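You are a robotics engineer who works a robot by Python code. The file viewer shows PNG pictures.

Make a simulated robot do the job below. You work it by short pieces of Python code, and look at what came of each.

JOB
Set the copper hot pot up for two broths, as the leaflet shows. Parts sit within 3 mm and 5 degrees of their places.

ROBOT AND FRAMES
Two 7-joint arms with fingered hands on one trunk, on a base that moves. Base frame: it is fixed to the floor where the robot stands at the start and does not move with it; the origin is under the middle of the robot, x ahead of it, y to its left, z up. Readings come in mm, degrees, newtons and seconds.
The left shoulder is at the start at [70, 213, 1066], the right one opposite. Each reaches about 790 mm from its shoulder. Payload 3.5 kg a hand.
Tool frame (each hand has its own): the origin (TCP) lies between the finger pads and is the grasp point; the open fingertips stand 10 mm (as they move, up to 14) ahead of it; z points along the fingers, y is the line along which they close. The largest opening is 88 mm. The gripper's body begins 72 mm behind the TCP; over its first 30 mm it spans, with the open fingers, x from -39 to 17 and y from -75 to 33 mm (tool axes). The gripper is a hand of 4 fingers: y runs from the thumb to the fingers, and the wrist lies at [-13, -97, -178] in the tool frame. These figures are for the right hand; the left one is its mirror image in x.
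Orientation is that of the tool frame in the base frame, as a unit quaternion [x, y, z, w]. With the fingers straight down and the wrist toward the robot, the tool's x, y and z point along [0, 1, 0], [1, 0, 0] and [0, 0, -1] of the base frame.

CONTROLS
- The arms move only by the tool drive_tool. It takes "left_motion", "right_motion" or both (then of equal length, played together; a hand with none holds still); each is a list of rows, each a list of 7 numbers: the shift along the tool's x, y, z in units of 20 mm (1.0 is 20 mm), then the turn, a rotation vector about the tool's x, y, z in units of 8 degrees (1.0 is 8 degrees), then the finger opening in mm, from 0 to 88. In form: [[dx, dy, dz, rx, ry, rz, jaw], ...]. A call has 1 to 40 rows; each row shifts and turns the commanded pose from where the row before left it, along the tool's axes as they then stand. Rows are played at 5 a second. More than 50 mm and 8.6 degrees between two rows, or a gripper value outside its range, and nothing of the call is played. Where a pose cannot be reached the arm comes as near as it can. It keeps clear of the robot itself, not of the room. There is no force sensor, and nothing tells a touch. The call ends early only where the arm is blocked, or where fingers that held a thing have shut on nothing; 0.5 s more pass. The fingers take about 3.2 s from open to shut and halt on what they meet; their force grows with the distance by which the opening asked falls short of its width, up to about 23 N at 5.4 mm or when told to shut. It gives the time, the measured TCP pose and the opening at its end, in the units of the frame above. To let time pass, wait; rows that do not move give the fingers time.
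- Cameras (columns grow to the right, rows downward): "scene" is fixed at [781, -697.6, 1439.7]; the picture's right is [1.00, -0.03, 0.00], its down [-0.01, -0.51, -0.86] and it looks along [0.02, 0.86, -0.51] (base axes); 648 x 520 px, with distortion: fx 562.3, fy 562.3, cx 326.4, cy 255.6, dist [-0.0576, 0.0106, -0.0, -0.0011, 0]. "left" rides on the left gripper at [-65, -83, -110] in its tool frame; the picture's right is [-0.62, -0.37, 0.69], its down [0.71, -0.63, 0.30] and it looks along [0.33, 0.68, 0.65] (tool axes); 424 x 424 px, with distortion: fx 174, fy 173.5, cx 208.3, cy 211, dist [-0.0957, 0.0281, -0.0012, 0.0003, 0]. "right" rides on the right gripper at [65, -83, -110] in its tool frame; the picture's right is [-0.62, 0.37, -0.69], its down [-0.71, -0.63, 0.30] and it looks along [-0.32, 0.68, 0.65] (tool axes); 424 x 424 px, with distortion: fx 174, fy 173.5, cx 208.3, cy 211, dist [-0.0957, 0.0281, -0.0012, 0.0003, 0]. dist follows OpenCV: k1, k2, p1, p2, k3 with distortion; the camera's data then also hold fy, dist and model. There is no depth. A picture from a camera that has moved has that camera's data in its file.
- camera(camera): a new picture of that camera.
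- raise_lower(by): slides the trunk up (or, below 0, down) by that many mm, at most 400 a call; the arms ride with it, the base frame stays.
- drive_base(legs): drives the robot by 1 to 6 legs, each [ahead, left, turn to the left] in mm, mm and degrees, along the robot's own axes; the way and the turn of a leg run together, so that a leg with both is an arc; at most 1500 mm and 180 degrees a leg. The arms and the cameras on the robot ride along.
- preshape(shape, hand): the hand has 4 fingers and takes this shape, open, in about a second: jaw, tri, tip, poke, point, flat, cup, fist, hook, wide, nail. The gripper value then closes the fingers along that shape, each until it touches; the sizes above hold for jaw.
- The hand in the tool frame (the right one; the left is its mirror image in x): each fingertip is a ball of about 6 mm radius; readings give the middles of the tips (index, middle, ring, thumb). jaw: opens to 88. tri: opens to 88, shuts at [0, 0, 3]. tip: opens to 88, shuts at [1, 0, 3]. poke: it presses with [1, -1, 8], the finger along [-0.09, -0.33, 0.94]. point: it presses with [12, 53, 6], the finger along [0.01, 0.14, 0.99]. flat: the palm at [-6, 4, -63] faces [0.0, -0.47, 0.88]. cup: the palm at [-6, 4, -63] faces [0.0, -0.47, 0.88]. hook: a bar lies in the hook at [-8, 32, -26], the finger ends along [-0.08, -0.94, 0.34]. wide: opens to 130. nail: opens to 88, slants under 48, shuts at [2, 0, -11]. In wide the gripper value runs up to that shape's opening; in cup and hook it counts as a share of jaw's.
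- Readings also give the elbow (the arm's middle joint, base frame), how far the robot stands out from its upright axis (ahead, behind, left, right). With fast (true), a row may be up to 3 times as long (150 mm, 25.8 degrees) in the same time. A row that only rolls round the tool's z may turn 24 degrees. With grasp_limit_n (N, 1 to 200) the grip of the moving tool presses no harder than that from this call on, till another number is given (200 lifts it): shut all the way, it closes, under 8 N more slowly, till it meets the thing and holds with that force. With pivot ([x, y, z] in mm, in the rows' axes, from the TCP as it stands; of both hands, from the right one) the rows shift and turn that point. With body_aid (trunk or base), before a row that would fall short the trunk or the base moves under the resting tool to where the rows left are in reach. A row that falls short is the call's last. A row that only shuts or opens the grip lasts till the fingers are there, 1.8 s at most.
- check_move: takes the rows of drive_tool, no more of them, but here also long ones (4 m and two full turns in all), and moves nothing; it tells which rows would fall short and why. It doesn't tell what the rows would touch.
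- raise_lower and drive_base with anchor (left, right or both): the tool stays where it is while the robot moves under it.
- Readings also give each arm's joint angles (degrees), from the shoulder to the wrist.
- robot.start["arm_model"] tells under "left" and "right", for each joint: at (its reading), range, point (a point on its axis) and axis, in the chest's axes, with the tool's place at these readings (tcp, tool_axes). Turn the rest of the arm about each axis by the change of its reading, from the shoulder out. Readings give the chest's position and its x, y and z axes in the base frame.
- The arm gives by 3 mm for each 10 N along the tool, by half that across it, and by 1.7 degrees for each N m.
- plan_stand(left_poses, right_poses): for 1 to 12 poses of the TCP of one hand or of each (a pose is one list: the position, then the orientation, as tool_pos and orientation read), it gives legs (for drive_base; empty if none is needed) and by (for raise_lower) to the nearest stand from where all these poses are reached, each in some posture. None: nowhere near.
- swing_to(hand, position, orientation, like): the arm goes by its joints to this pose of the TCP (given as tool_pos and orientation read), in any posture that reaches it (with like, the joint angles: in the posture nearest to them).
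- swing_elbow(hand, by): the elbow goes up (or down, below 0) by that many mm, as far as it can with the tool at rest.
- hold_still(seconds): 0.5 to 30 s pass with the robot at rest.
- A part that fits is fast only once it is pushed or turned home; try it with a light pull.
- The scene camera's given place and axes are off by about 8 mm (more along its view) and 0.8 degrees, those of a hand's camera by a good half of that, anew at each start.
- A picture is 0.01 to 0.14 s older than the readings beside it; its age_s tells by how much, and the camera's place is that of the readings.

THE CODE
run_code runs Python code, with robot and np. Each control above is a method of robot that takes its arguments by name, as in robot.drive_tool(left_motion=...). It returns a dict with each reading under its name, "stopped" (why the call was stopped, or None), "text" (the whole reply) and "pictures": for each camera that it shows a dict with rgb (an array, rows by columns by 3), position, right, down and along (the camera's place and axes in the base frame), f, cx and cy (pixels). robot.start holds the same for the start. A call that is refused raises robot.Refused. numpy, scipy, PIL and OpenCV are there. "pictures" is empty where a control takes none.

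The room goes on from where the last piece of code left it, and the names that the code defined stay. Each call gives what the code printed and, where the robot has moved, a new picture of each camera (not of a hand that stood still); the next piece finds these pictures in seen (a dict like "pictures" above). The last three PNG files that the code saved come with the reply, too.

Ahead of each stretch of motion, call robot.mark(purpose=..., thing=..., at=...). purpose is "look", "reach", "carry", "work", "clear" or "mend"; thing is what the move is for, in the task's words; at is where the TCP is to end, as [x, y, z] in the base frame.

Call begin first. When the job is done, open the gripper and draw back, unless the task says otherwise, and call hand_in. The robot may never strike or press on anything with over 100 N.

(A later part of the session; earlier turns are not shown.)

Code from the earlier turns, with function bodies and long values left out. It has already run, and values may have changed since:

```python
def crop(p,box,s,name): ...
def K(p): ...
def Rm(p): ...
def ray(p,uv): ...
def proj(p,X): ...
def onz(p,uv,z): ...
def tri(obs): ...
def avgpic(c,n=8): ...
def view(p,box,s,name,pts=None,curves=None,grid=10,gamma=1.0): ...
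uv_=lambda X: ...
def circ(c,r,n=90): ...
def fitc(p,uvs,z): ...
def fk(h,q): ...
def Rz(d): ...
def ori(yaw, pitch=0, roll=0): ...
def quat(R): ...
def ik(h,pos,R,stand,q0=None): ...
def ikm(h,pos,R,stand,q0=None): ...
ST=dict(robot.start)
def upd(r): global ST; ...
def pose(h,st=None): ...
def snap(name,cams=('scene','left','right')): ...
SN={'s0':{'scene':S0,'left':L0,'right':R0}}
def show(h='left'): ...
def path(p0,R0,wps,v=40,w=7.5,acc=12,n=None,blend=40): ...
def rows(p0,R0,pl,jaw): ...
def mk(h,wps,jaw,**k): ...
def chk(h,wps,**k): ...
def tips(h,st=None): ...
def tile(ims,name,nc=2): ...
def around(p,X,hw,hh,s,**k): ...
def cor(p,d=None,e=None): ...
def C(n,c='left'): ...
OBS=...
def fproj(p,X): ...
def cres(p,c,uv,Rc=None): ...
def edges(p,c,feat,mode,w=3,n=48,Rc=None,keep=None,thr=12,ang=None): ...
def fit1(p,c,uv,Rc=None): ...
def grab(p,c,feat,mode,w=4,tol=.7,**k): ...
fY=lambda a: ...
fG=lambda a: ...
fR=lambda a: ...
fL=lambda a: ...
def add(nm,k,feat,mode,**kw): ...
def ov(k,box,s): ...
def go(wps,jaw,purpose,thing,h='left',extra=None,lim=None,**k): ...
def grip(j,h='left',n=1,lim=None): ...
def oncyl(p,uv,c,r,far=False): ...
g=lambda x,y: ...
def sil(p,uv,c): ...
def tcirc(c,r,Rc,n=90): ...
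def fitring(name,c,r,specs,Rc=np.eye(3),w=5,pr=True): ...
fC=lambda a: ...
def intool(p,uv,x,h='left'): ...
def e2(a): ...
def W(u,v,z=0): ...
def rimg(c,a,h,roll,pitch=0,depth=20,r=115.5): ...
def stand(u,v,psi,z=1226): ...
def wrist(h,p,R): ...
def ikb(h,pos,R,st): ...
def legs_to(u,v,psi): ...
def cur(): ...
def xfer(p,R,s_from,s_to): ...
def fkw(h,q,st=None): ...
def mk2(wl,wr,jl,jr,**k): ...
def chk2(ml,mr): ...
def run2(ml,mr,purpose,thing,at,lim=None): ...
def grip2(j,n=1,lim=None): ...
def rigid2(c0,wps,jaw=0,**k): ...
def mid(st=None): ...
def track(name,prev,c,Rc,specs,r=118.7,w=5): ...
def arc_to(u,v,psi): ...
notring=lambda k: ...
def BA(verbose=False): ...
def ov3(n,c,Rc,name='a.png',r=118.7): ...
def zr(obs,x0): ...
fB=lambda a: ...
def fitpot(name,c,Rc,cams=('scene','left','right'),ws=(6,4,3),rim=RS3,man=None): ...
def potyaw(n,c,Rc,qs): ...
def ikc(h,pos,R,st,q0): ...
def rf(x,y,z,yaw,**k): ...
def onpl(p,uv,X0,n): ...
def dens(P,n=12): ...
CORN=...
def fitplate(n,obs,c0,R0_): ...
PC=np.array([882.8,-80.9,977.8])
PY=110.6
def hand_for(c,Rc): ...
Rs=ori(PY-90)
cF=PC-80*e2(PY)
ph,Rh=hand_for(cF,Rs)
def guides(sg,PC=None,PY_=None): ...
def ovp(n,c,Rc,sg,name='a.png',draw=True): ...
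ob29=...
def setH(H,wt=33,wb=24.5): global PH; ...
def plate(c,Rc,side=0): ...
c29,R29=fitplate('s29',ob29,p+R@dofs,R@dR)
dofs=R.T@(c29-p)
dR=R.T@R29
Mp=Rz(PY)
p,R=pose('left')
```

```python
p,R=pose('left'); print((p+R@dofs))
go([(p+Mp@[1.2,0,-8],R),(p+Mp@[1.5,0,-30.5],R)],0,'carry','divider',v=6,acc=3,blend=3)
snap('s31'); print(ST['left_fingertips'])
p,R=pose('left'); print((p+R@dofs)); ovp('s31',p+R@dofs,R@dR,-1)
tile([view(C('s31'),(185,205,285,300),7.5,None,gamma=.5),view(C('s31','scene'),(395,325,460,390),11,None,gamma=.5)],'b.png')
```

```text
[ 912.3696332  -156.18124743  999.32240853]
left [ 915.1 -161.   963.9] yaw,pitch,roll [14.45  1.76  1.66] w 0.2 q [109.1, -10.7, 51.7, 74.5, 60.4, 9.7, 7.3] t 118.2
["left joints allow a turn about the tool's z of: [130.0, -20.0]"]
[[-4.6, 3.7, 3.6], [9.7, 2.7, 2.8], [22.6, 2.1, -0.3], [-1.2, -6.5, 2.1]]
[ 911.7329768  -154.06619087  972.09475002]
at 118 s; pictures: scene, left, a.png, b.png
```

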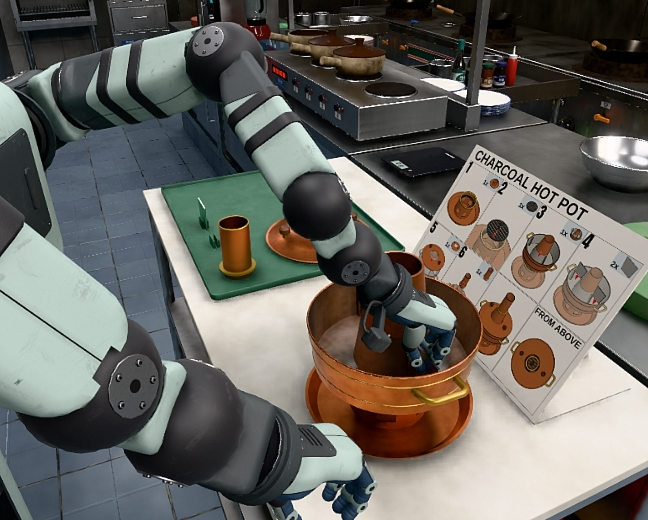

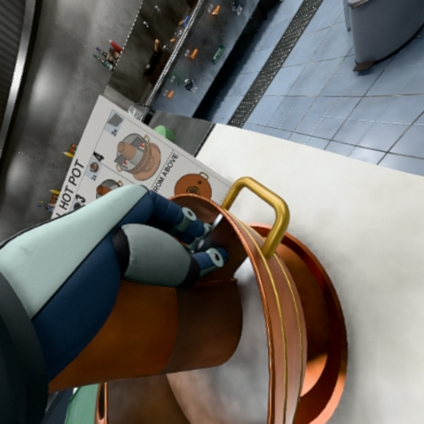

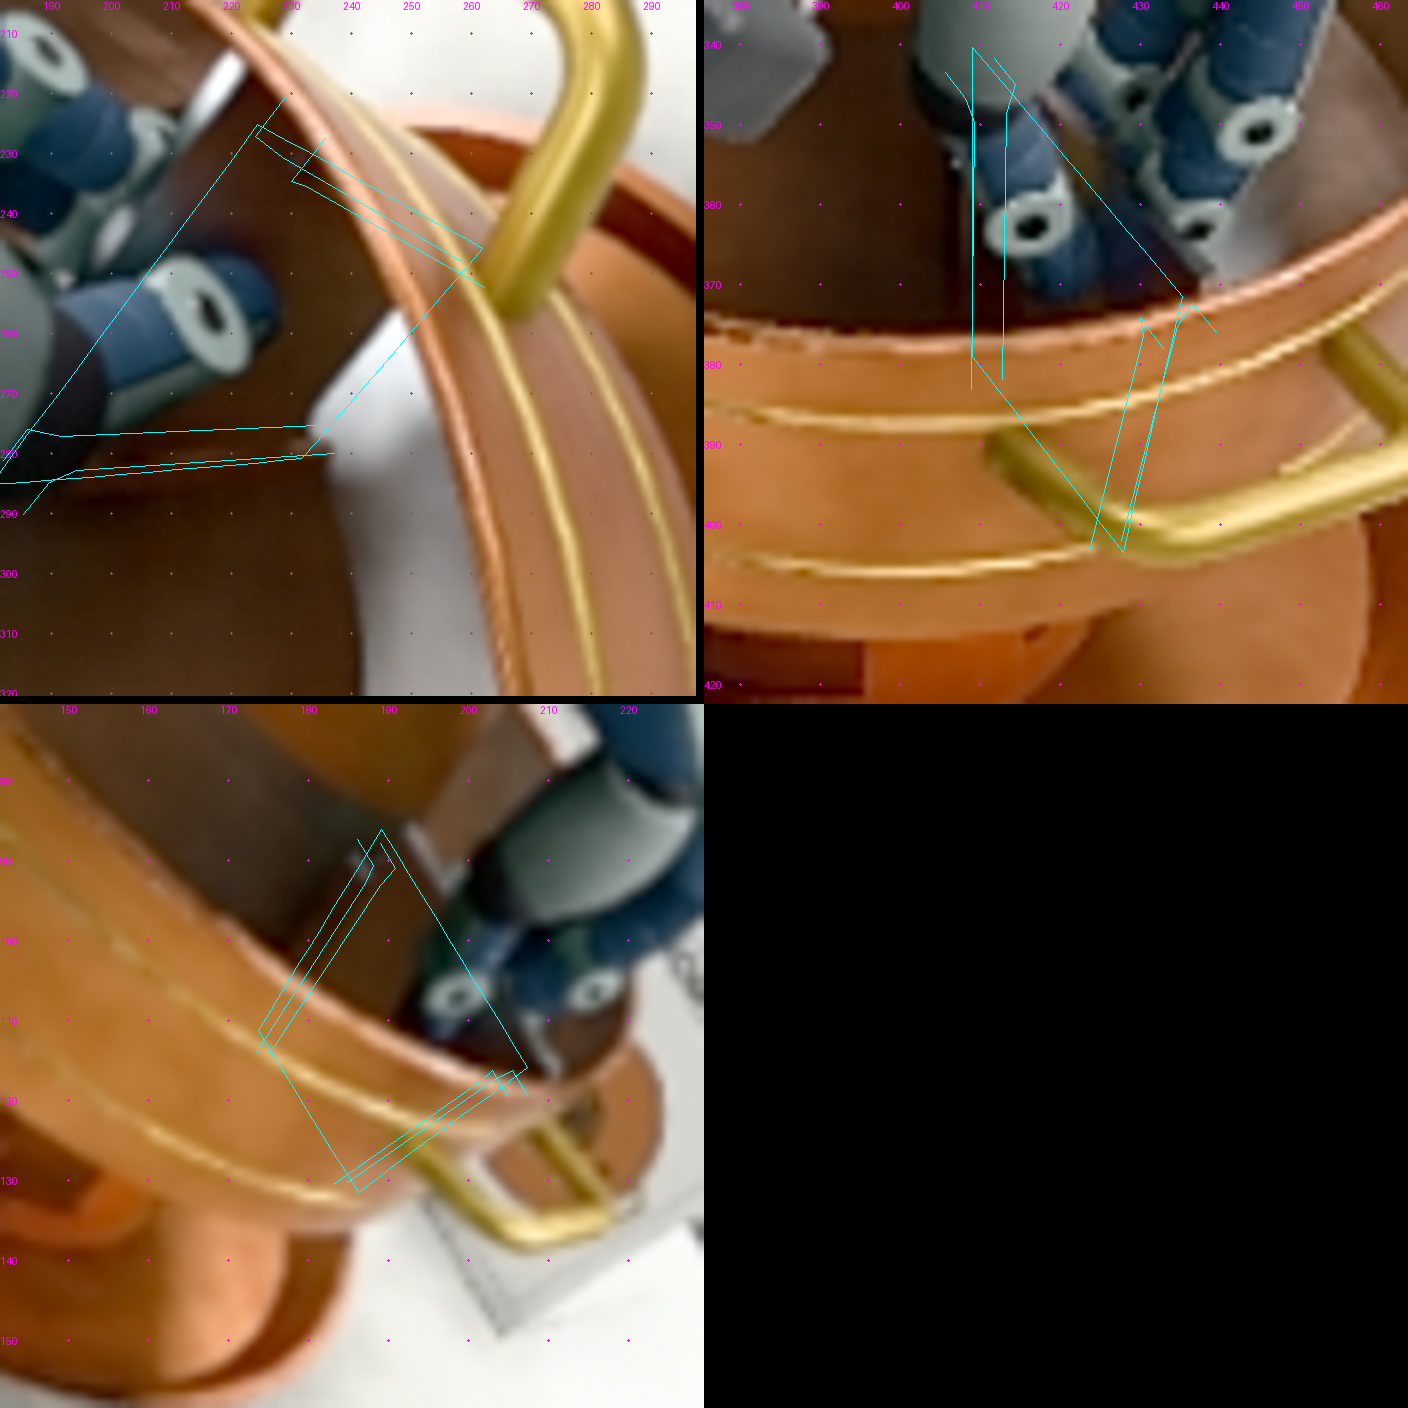

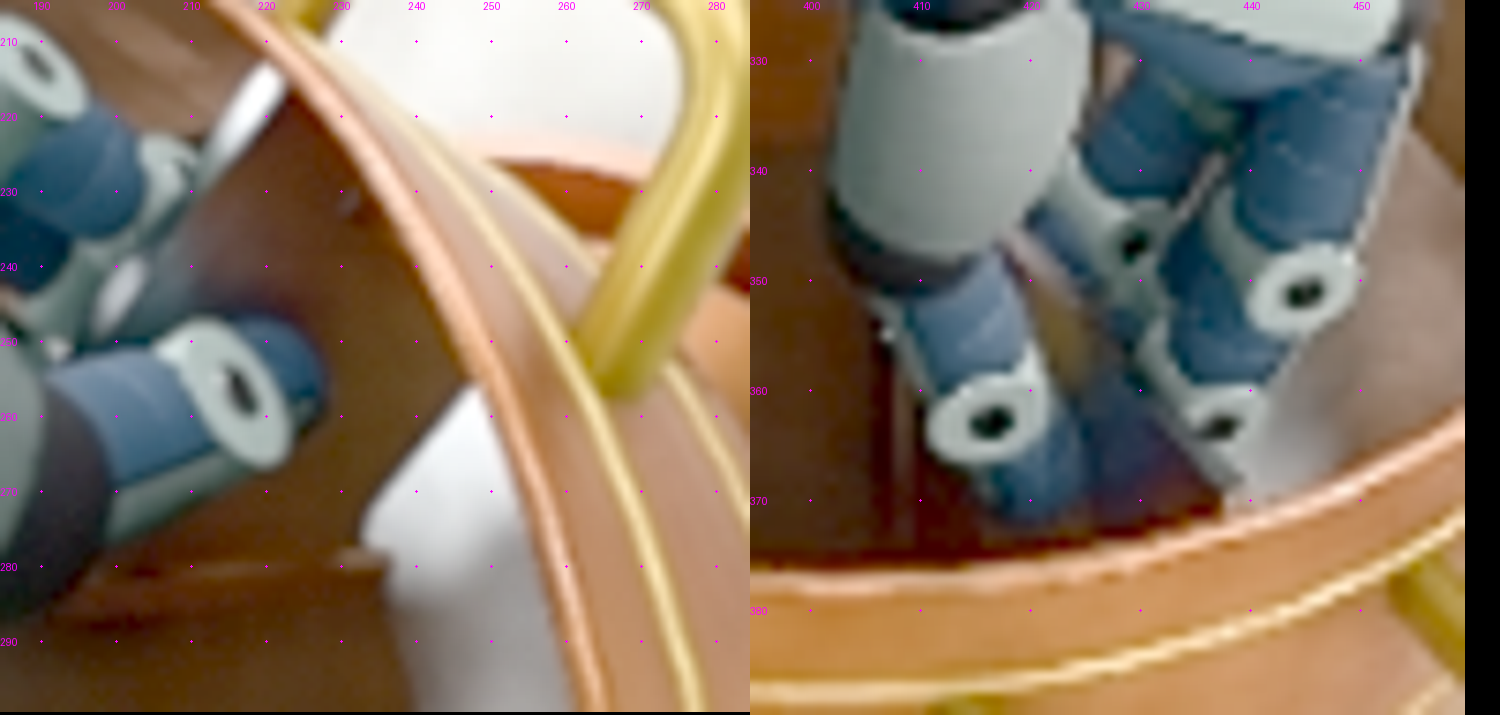

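```python
ob31=[('left',('TRm','TLm'),(217.5,218)),('left',('TRm','TLm'),(200.5,244)),('left',('BR','BL'),(246.5,256.5)),('left',('BR','BL'),(234.5,271)),
('scene',('TRm','TLm'),(419,347)),('scene',('TRm','TLm'),(437.5,367.7)),('right','TLm',(192.3,85.3)),('right',('TRm','TLm'),(209,112.5))]
c31,R31=fitplate('s31',ob31,p+R@dofs+[0,0,7],R@dR); print(((plate(c31,R31)-PC)@Rz(PY))[:4].round(1).tolist())
RIM=[('scene',0,0,dict(keep=lambda u,v:not(335<u<460 and v<320))),('left',0,0,dict(keep=lambda u,v:u>205))]
for n in ('s29','s31'): fitpot(n,PC,np.eye(3),rim=RIM,ws=(4,3)); print(SN[n]['left']['st']['chest axes'])
for n,qs in (('s29',[(268,289),(271,305),(271.5,318)]),('s30',[(250,285),(254,302),(256,318)]),('s25',[(320,134),(325,145),(334,150),(352,152.3),(364,151)])):
    print(n,[(dz,np.linalg.norm((onz(C(n),np.array(qs,float),PC[2]-dz)-PC)[:,:2],axis=1).round(1)) for dz in (62,66,70)])
view(C('s31'),(30,160,300,424),5,'a.png',gamma=.45,grid=20)
view(C('s31','right'),(150,0,300,140),8,'b.png',gamma=.6)
view(C('s31','scene'),(330,220,490,390),7,'c.png',gamma=.6)
```

```text
plate [ 913.  -156.7  978.6] ypr [22.2  1.4 -2.4] sd [0.7 1.3 0.9 0.6 1.6 1.7] res [-0.6 -0.3  0.2 -0.2  0.3  0.7 -0.  -0.   0.8]
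[[-114.5, -2.5, 2.2], [-109.0, -3.8, -58.6], [-59.1, -2.4, -60.7], [-48.6, -0.7, -0.6]]
pot [882.82 -80.05 976.73   0.08  -0.12] pn [-1.1  0.2 -0.   0.1  0.  -0.  -0.1  0.1  0.  -0.   0.   0. ] [11, 10, 23, 22, 13, 11, 12, 11] 0.13
[[0.9981, 0.0623, -0.0033], [-0.0622, 0.9981, 0.0014], [0.0034, -0.0012, 1.0]]
pot [883.02 -79.41 976.12   0.16  -0.18] pn [-1.9  0.5  0.1  0.   0.   0.   0.   0.7  0.8 -0.1 -0.  -0. ] [11, 10, 23, 13, 15, 15, 11, 10] 0.14
[[0.998, 0.0625, -0.0022], [-0.0625, 0.998, 0.0016], [0.0023, -0.0015, 1.0]]
s29 [(62, array([60.1, 57. , 56.1])), (66, array([58.2, 54.9, 54.1])), (70, array([56.3, 52.8, 52.1]))]
s30 [(62, array([60.8, 58.1, 57.9])), (66, array([58.6, 55.5, 55.4])), (70, array([56.4, 53. , 53. ]))]
s25 [(62, array([52.3, 55.3, 55.7, 55.5, 55.3])), (66, array([52.6, 54.3, 53.9, 53. , 52.8])), (70, array([53.1, 53.4, 52.2, 50.6, 50.2]))]
at 118 s; pictures: a.png, b.png, c.png
```

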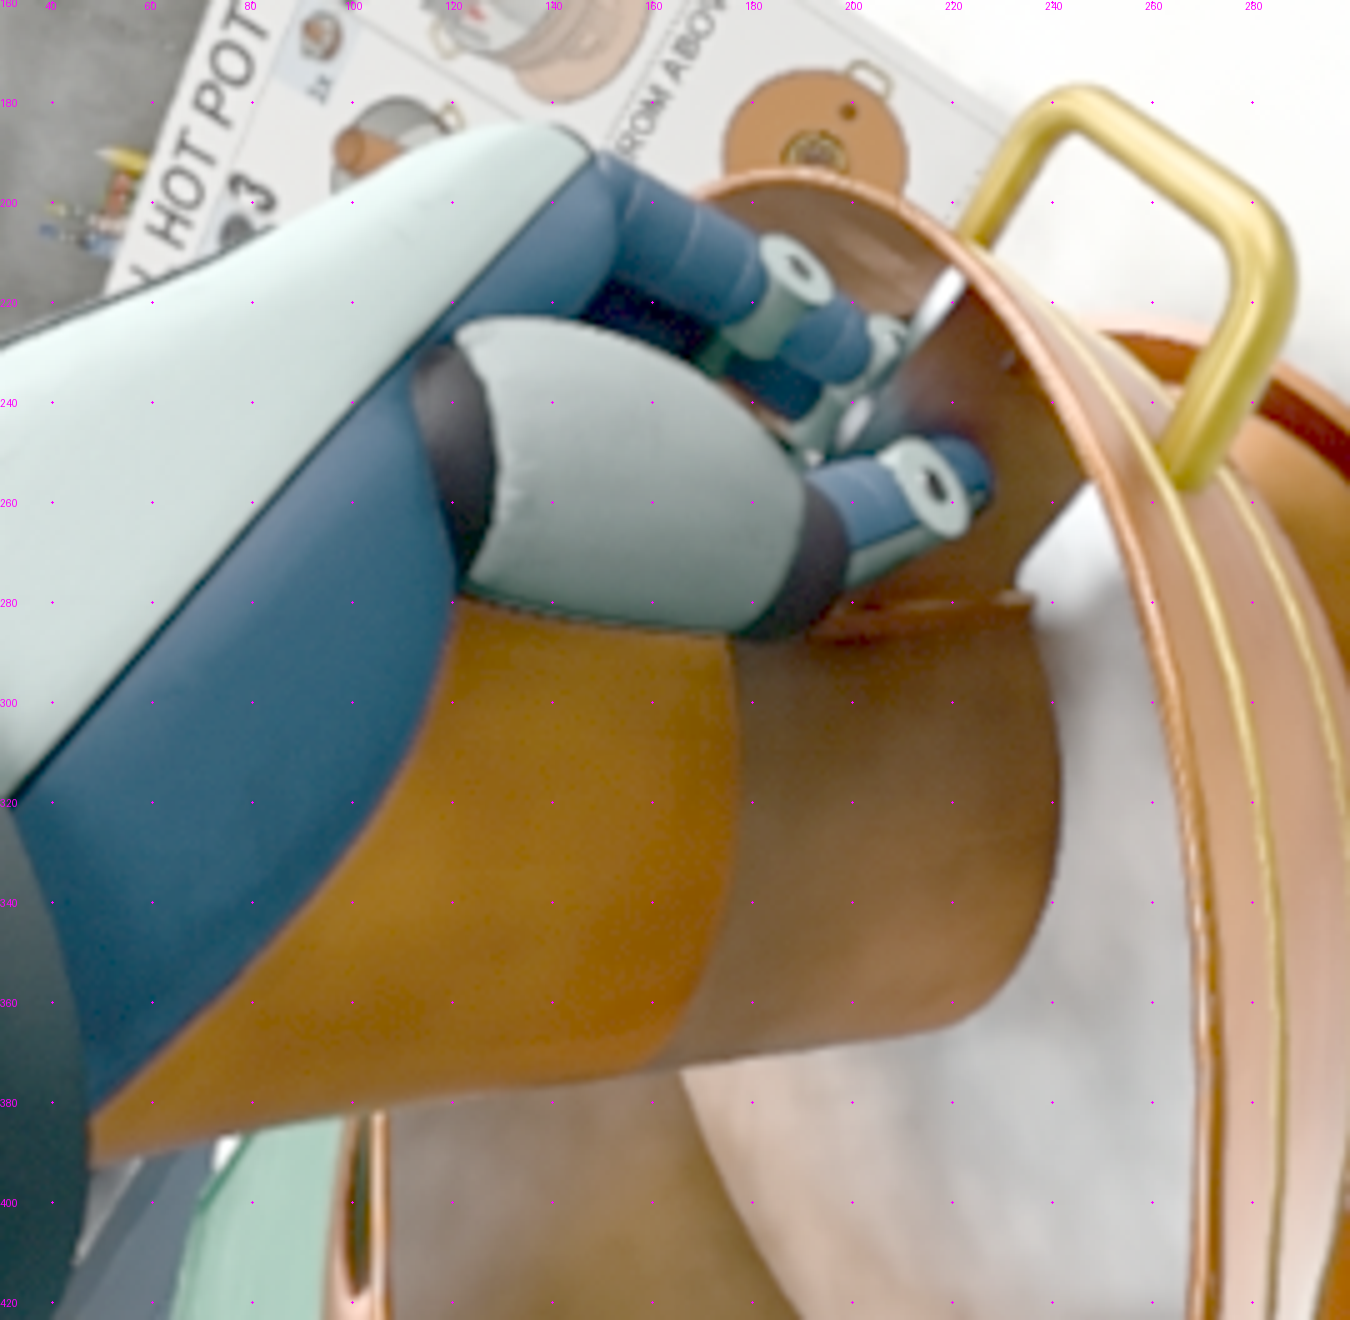

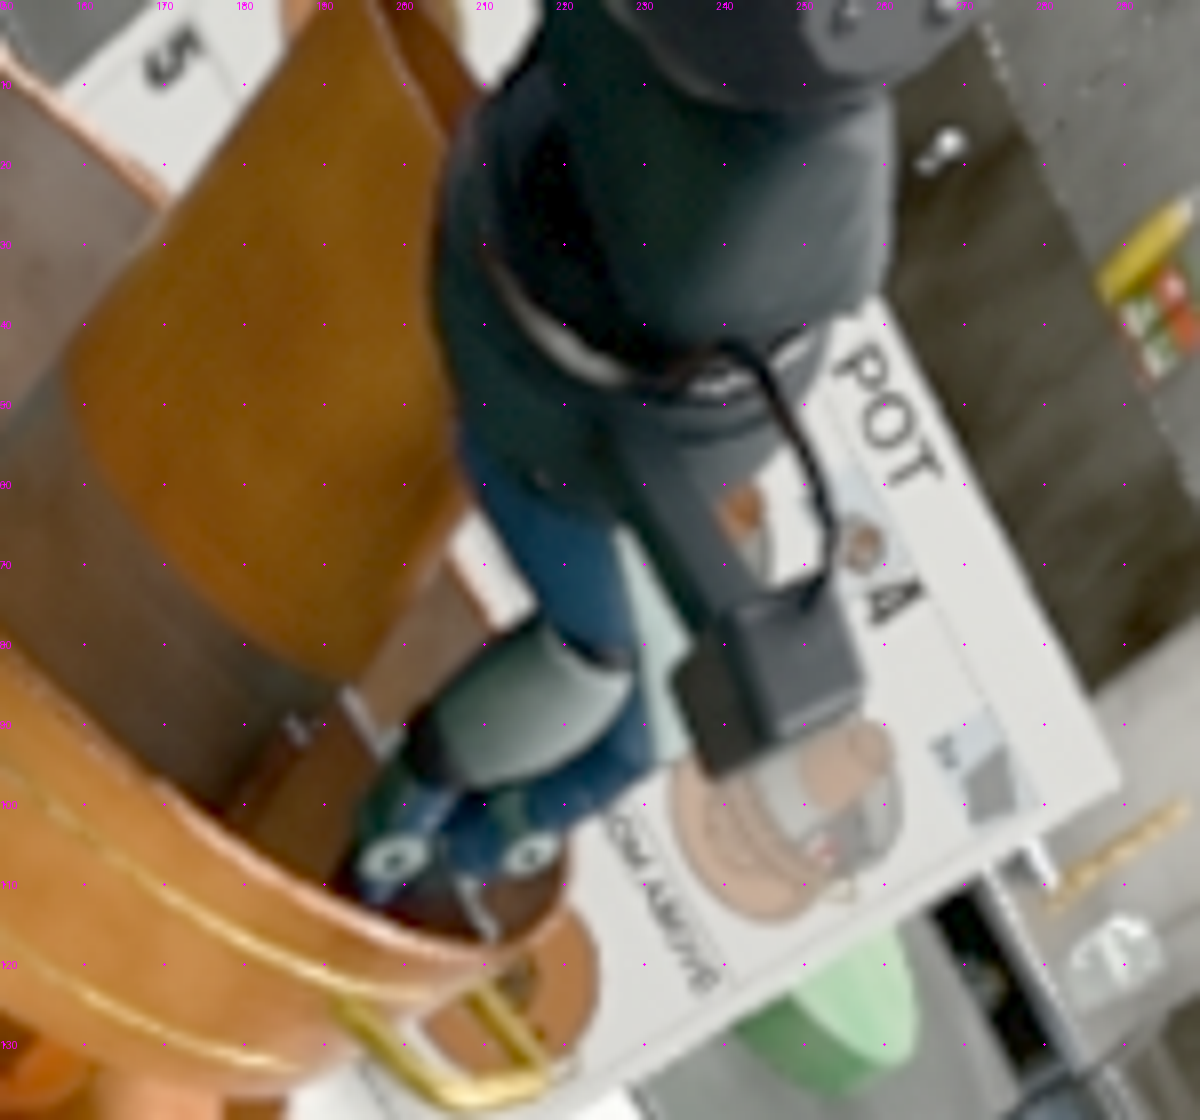

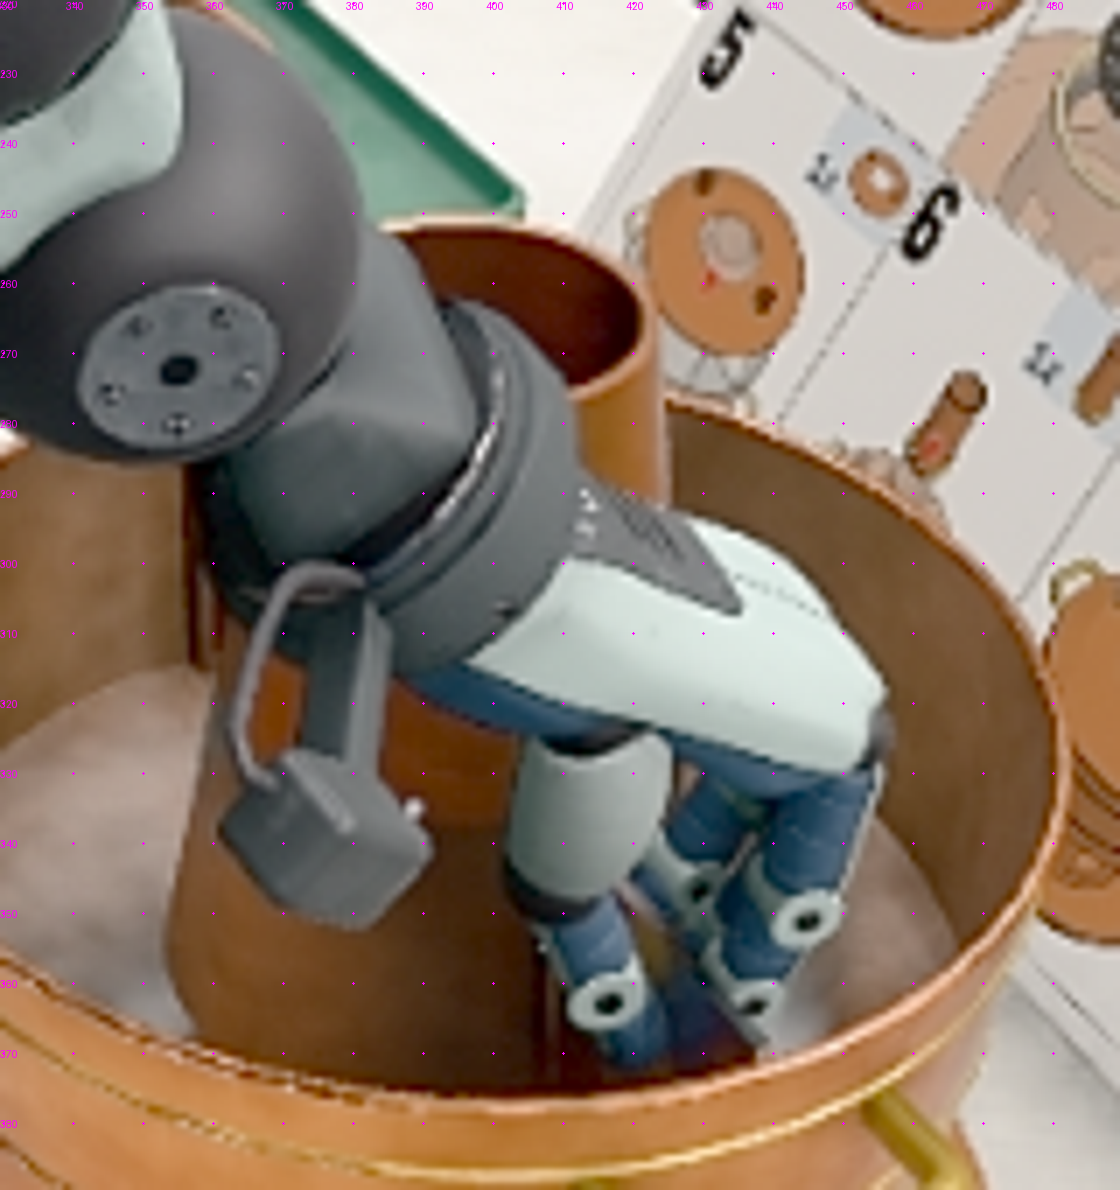

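```python
ims=[]
for n in ('s25','s29','s30','s31'):
    a=SN[n]['scene']['rgb'].astype(float); q=dict(SN[n]['scene']); q['rgb']=np.clip((a/110)**.6*255,0,255).astype(np.uint8)
    ims.append(view(q,(400,335,422,380),17,None,grid=5))
    for rows_ in ((354,360),(366,373)): print(n,rows_,a[rows_[0]:rows_[1],403:419].mean(0)[:,0].round().astype(int),a[rows_[0]:rows_[1],403:419].mean(0)[:,1].round().astype(int))
tile(ims,'a.png',4)
ims=[]
for n in ('s29','s30','s31'):
    a=SN[n]['left']['rgb'].astype(float); q=dict(SN[n]['left']); q['rgb']=np.clip((a/120)**.7*255,0,255).astype(np.uint8)
    ims.append(view(q,(180,264,272,294),15,None,grid=5))
tile(ims,'b.png',1)
```

```text
s25 (354, 360) [50 49 46 33 27 58 69 56 26 17 66 76 67 53 56 59] [28 28 25 11  4 33 44 33  6  0 42 49 40 27 31 33]
s25 (366, 373) [43 42 36 23 20 55 62 46 21 19 67 59 47 51 53 55] [21 21 15  3  0 31 37 23  1  0 41 31 19 22 25 26]
s29 (354, 360) [40 39 36 25 20 40 48 40 21 16 48 55 54 55 60 61] [21 21 19  8  2 21 29 22  4  0 26 30 27 27 30 31]
s29 (366, 373) [34 34 28 17 16 52 59 44 19 17 64 58 48 52 56 57] [17 17 12  2  0 30 35 22  0  0 39 30 19 23 25 26]
s30 (354, 360) [26 25 22 17 16 22 25 27 29 30 31 34 35 36 34 29] [10 11  9  3  2  6  7  7  8  8 10 13 15 17 17 16]
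s30 (366, 373) [24 24 21 15 14 39 45 35 23 24 43 30 36 41 42 44] [10 10  7  1  0 19 23 14  3  5 23 11 17 21 23 24]
s31 (354, 360) [20 18 15  7 18 23 25 18 10 13 16 25 37 52 60 57] [ 5  5  4  1 17 24 31 30 26 32 36 45 57 72 79 75]
s31 (366, 373) [17 16 14 10 11 18 18 12 11 14 20 23 25 24 15 12] [ 5  5  4  1  0  4  3  0  0  5 13 18 24 27 22 21]
at 118 s; pictures: a.png, b.png
```

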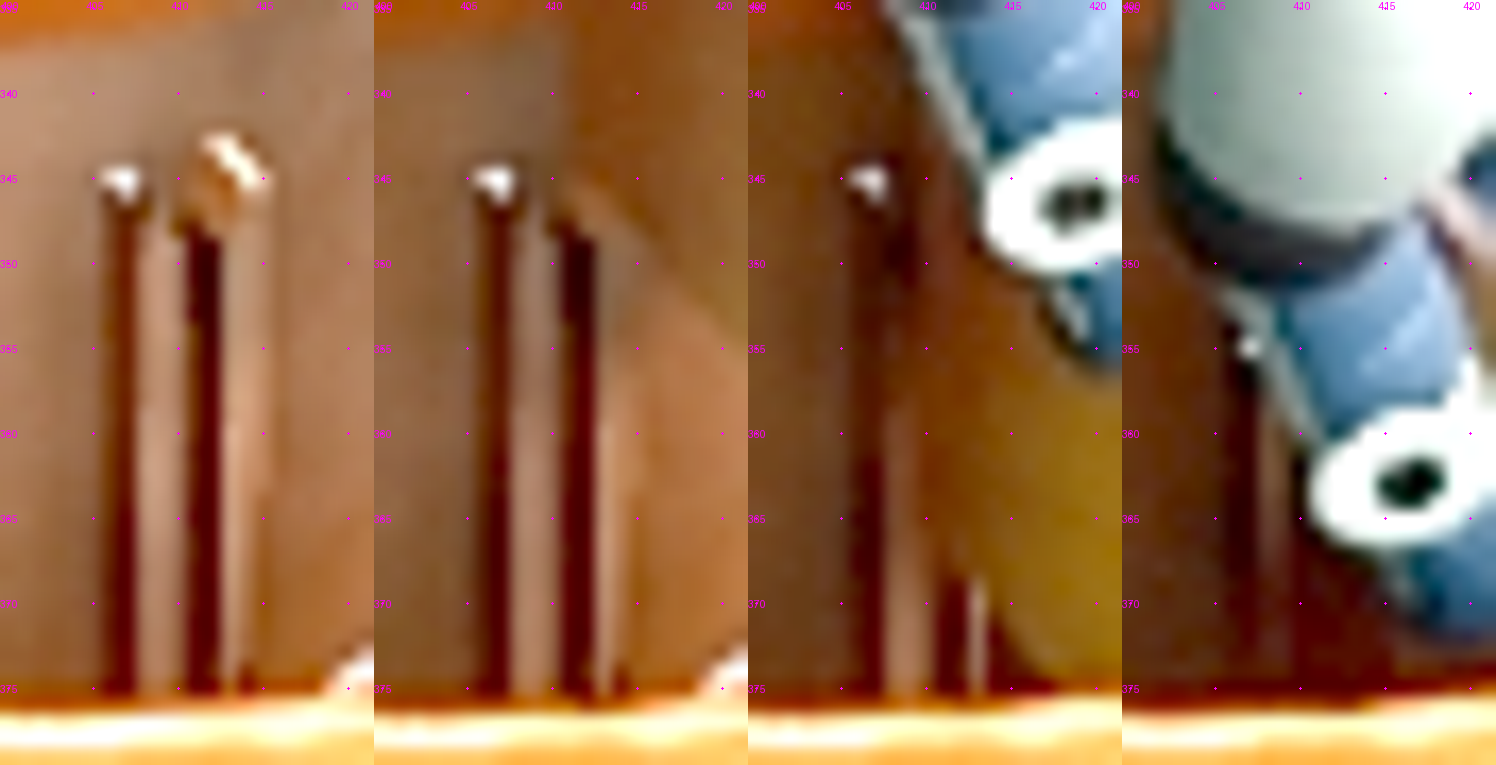

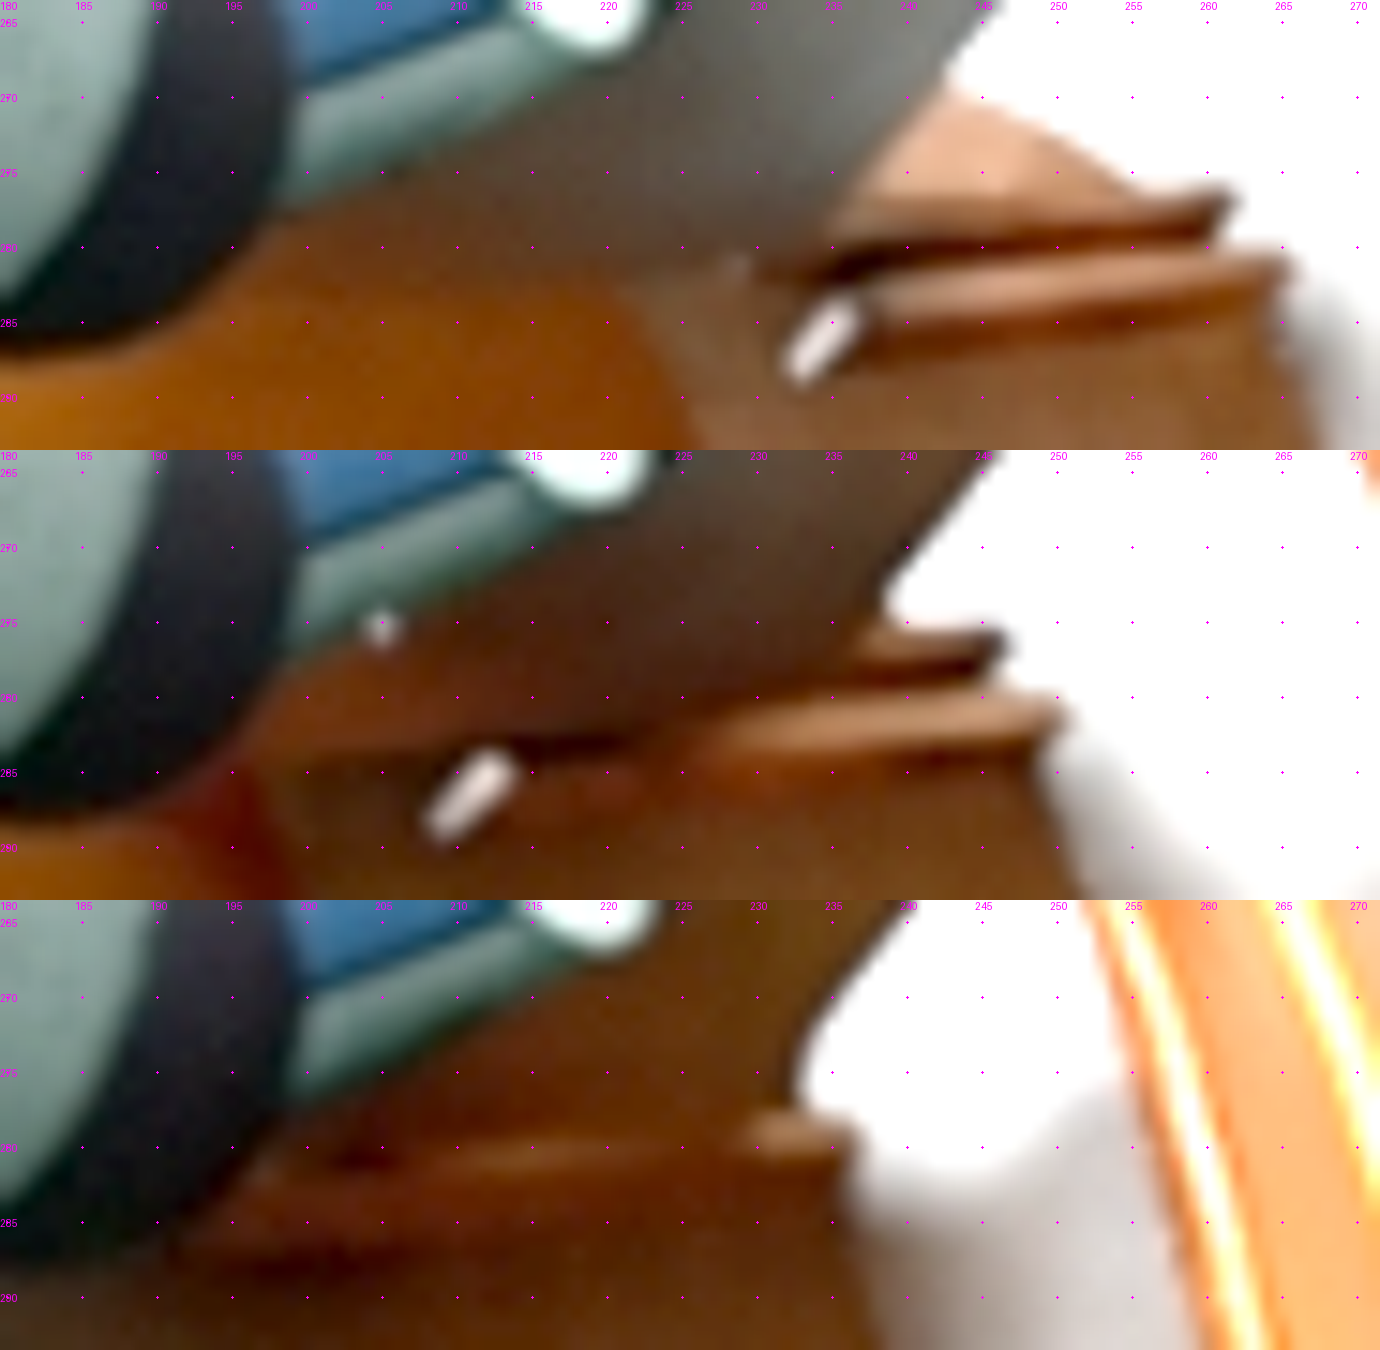

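```python
p,R=pose('left'); piv=PC-112*e2(PY)
def wp(dx,dz,yaw,dy=0): return (piv+Rz(yaw)@(p-piv)+Mp@[dx,dy,dz],Rz(yaw)@R)
dofs=R.T@(c31-p); dR=R.T@R31
go([wp(0,12,0),wp(1.8,13,-1),wp(3.2,13,-2),wp(4,13,-2.8)],0,'mend','divider',v=4,w=1,acc=3,blend=1.5)
snap('s32'); print(ST['left_fingertips'])
p,R=pose('left'); print((p+R@dofs)); ovp('s32',p+R@dofs,R@dR,-1)
def boost(q,m=120,g_=.7): q=dict(q); q['rgb']=np.clip((q['rgb']/m)**g_*255,0,255).astype(np.uint8); return q
tile([view(boost(C('s32'),200,.55),(180,205,275,300),8,None),view(boost(C('s32','scene'),200,.55),(395,320,455,385),11,None),view(boost(C('s32','right'),200,.55),(170,65,235,130),11,None)],'b.png')
```

```text
left [ 914.5 -160.6  973. ] yaw,pitch,roll [12.    1.4   1.73] w 0.0 q [111.2, -8.8, 52.1, 77.4, 59.1, 9.5, 5.6] t 120.1
["left joints allow a turn about the tool's z of: [130.0, -30.0]"]
[[-4.6, 3.7, 3.6], [9.7, 2.7, 2.8], [23.4, 1.2, -0.7], [0.0, -8.1, 2.4]]
[ 912.63042815 -156.20641868  987.71760106]
at 120 s; pictures: scene, left, a.png, b.png
```

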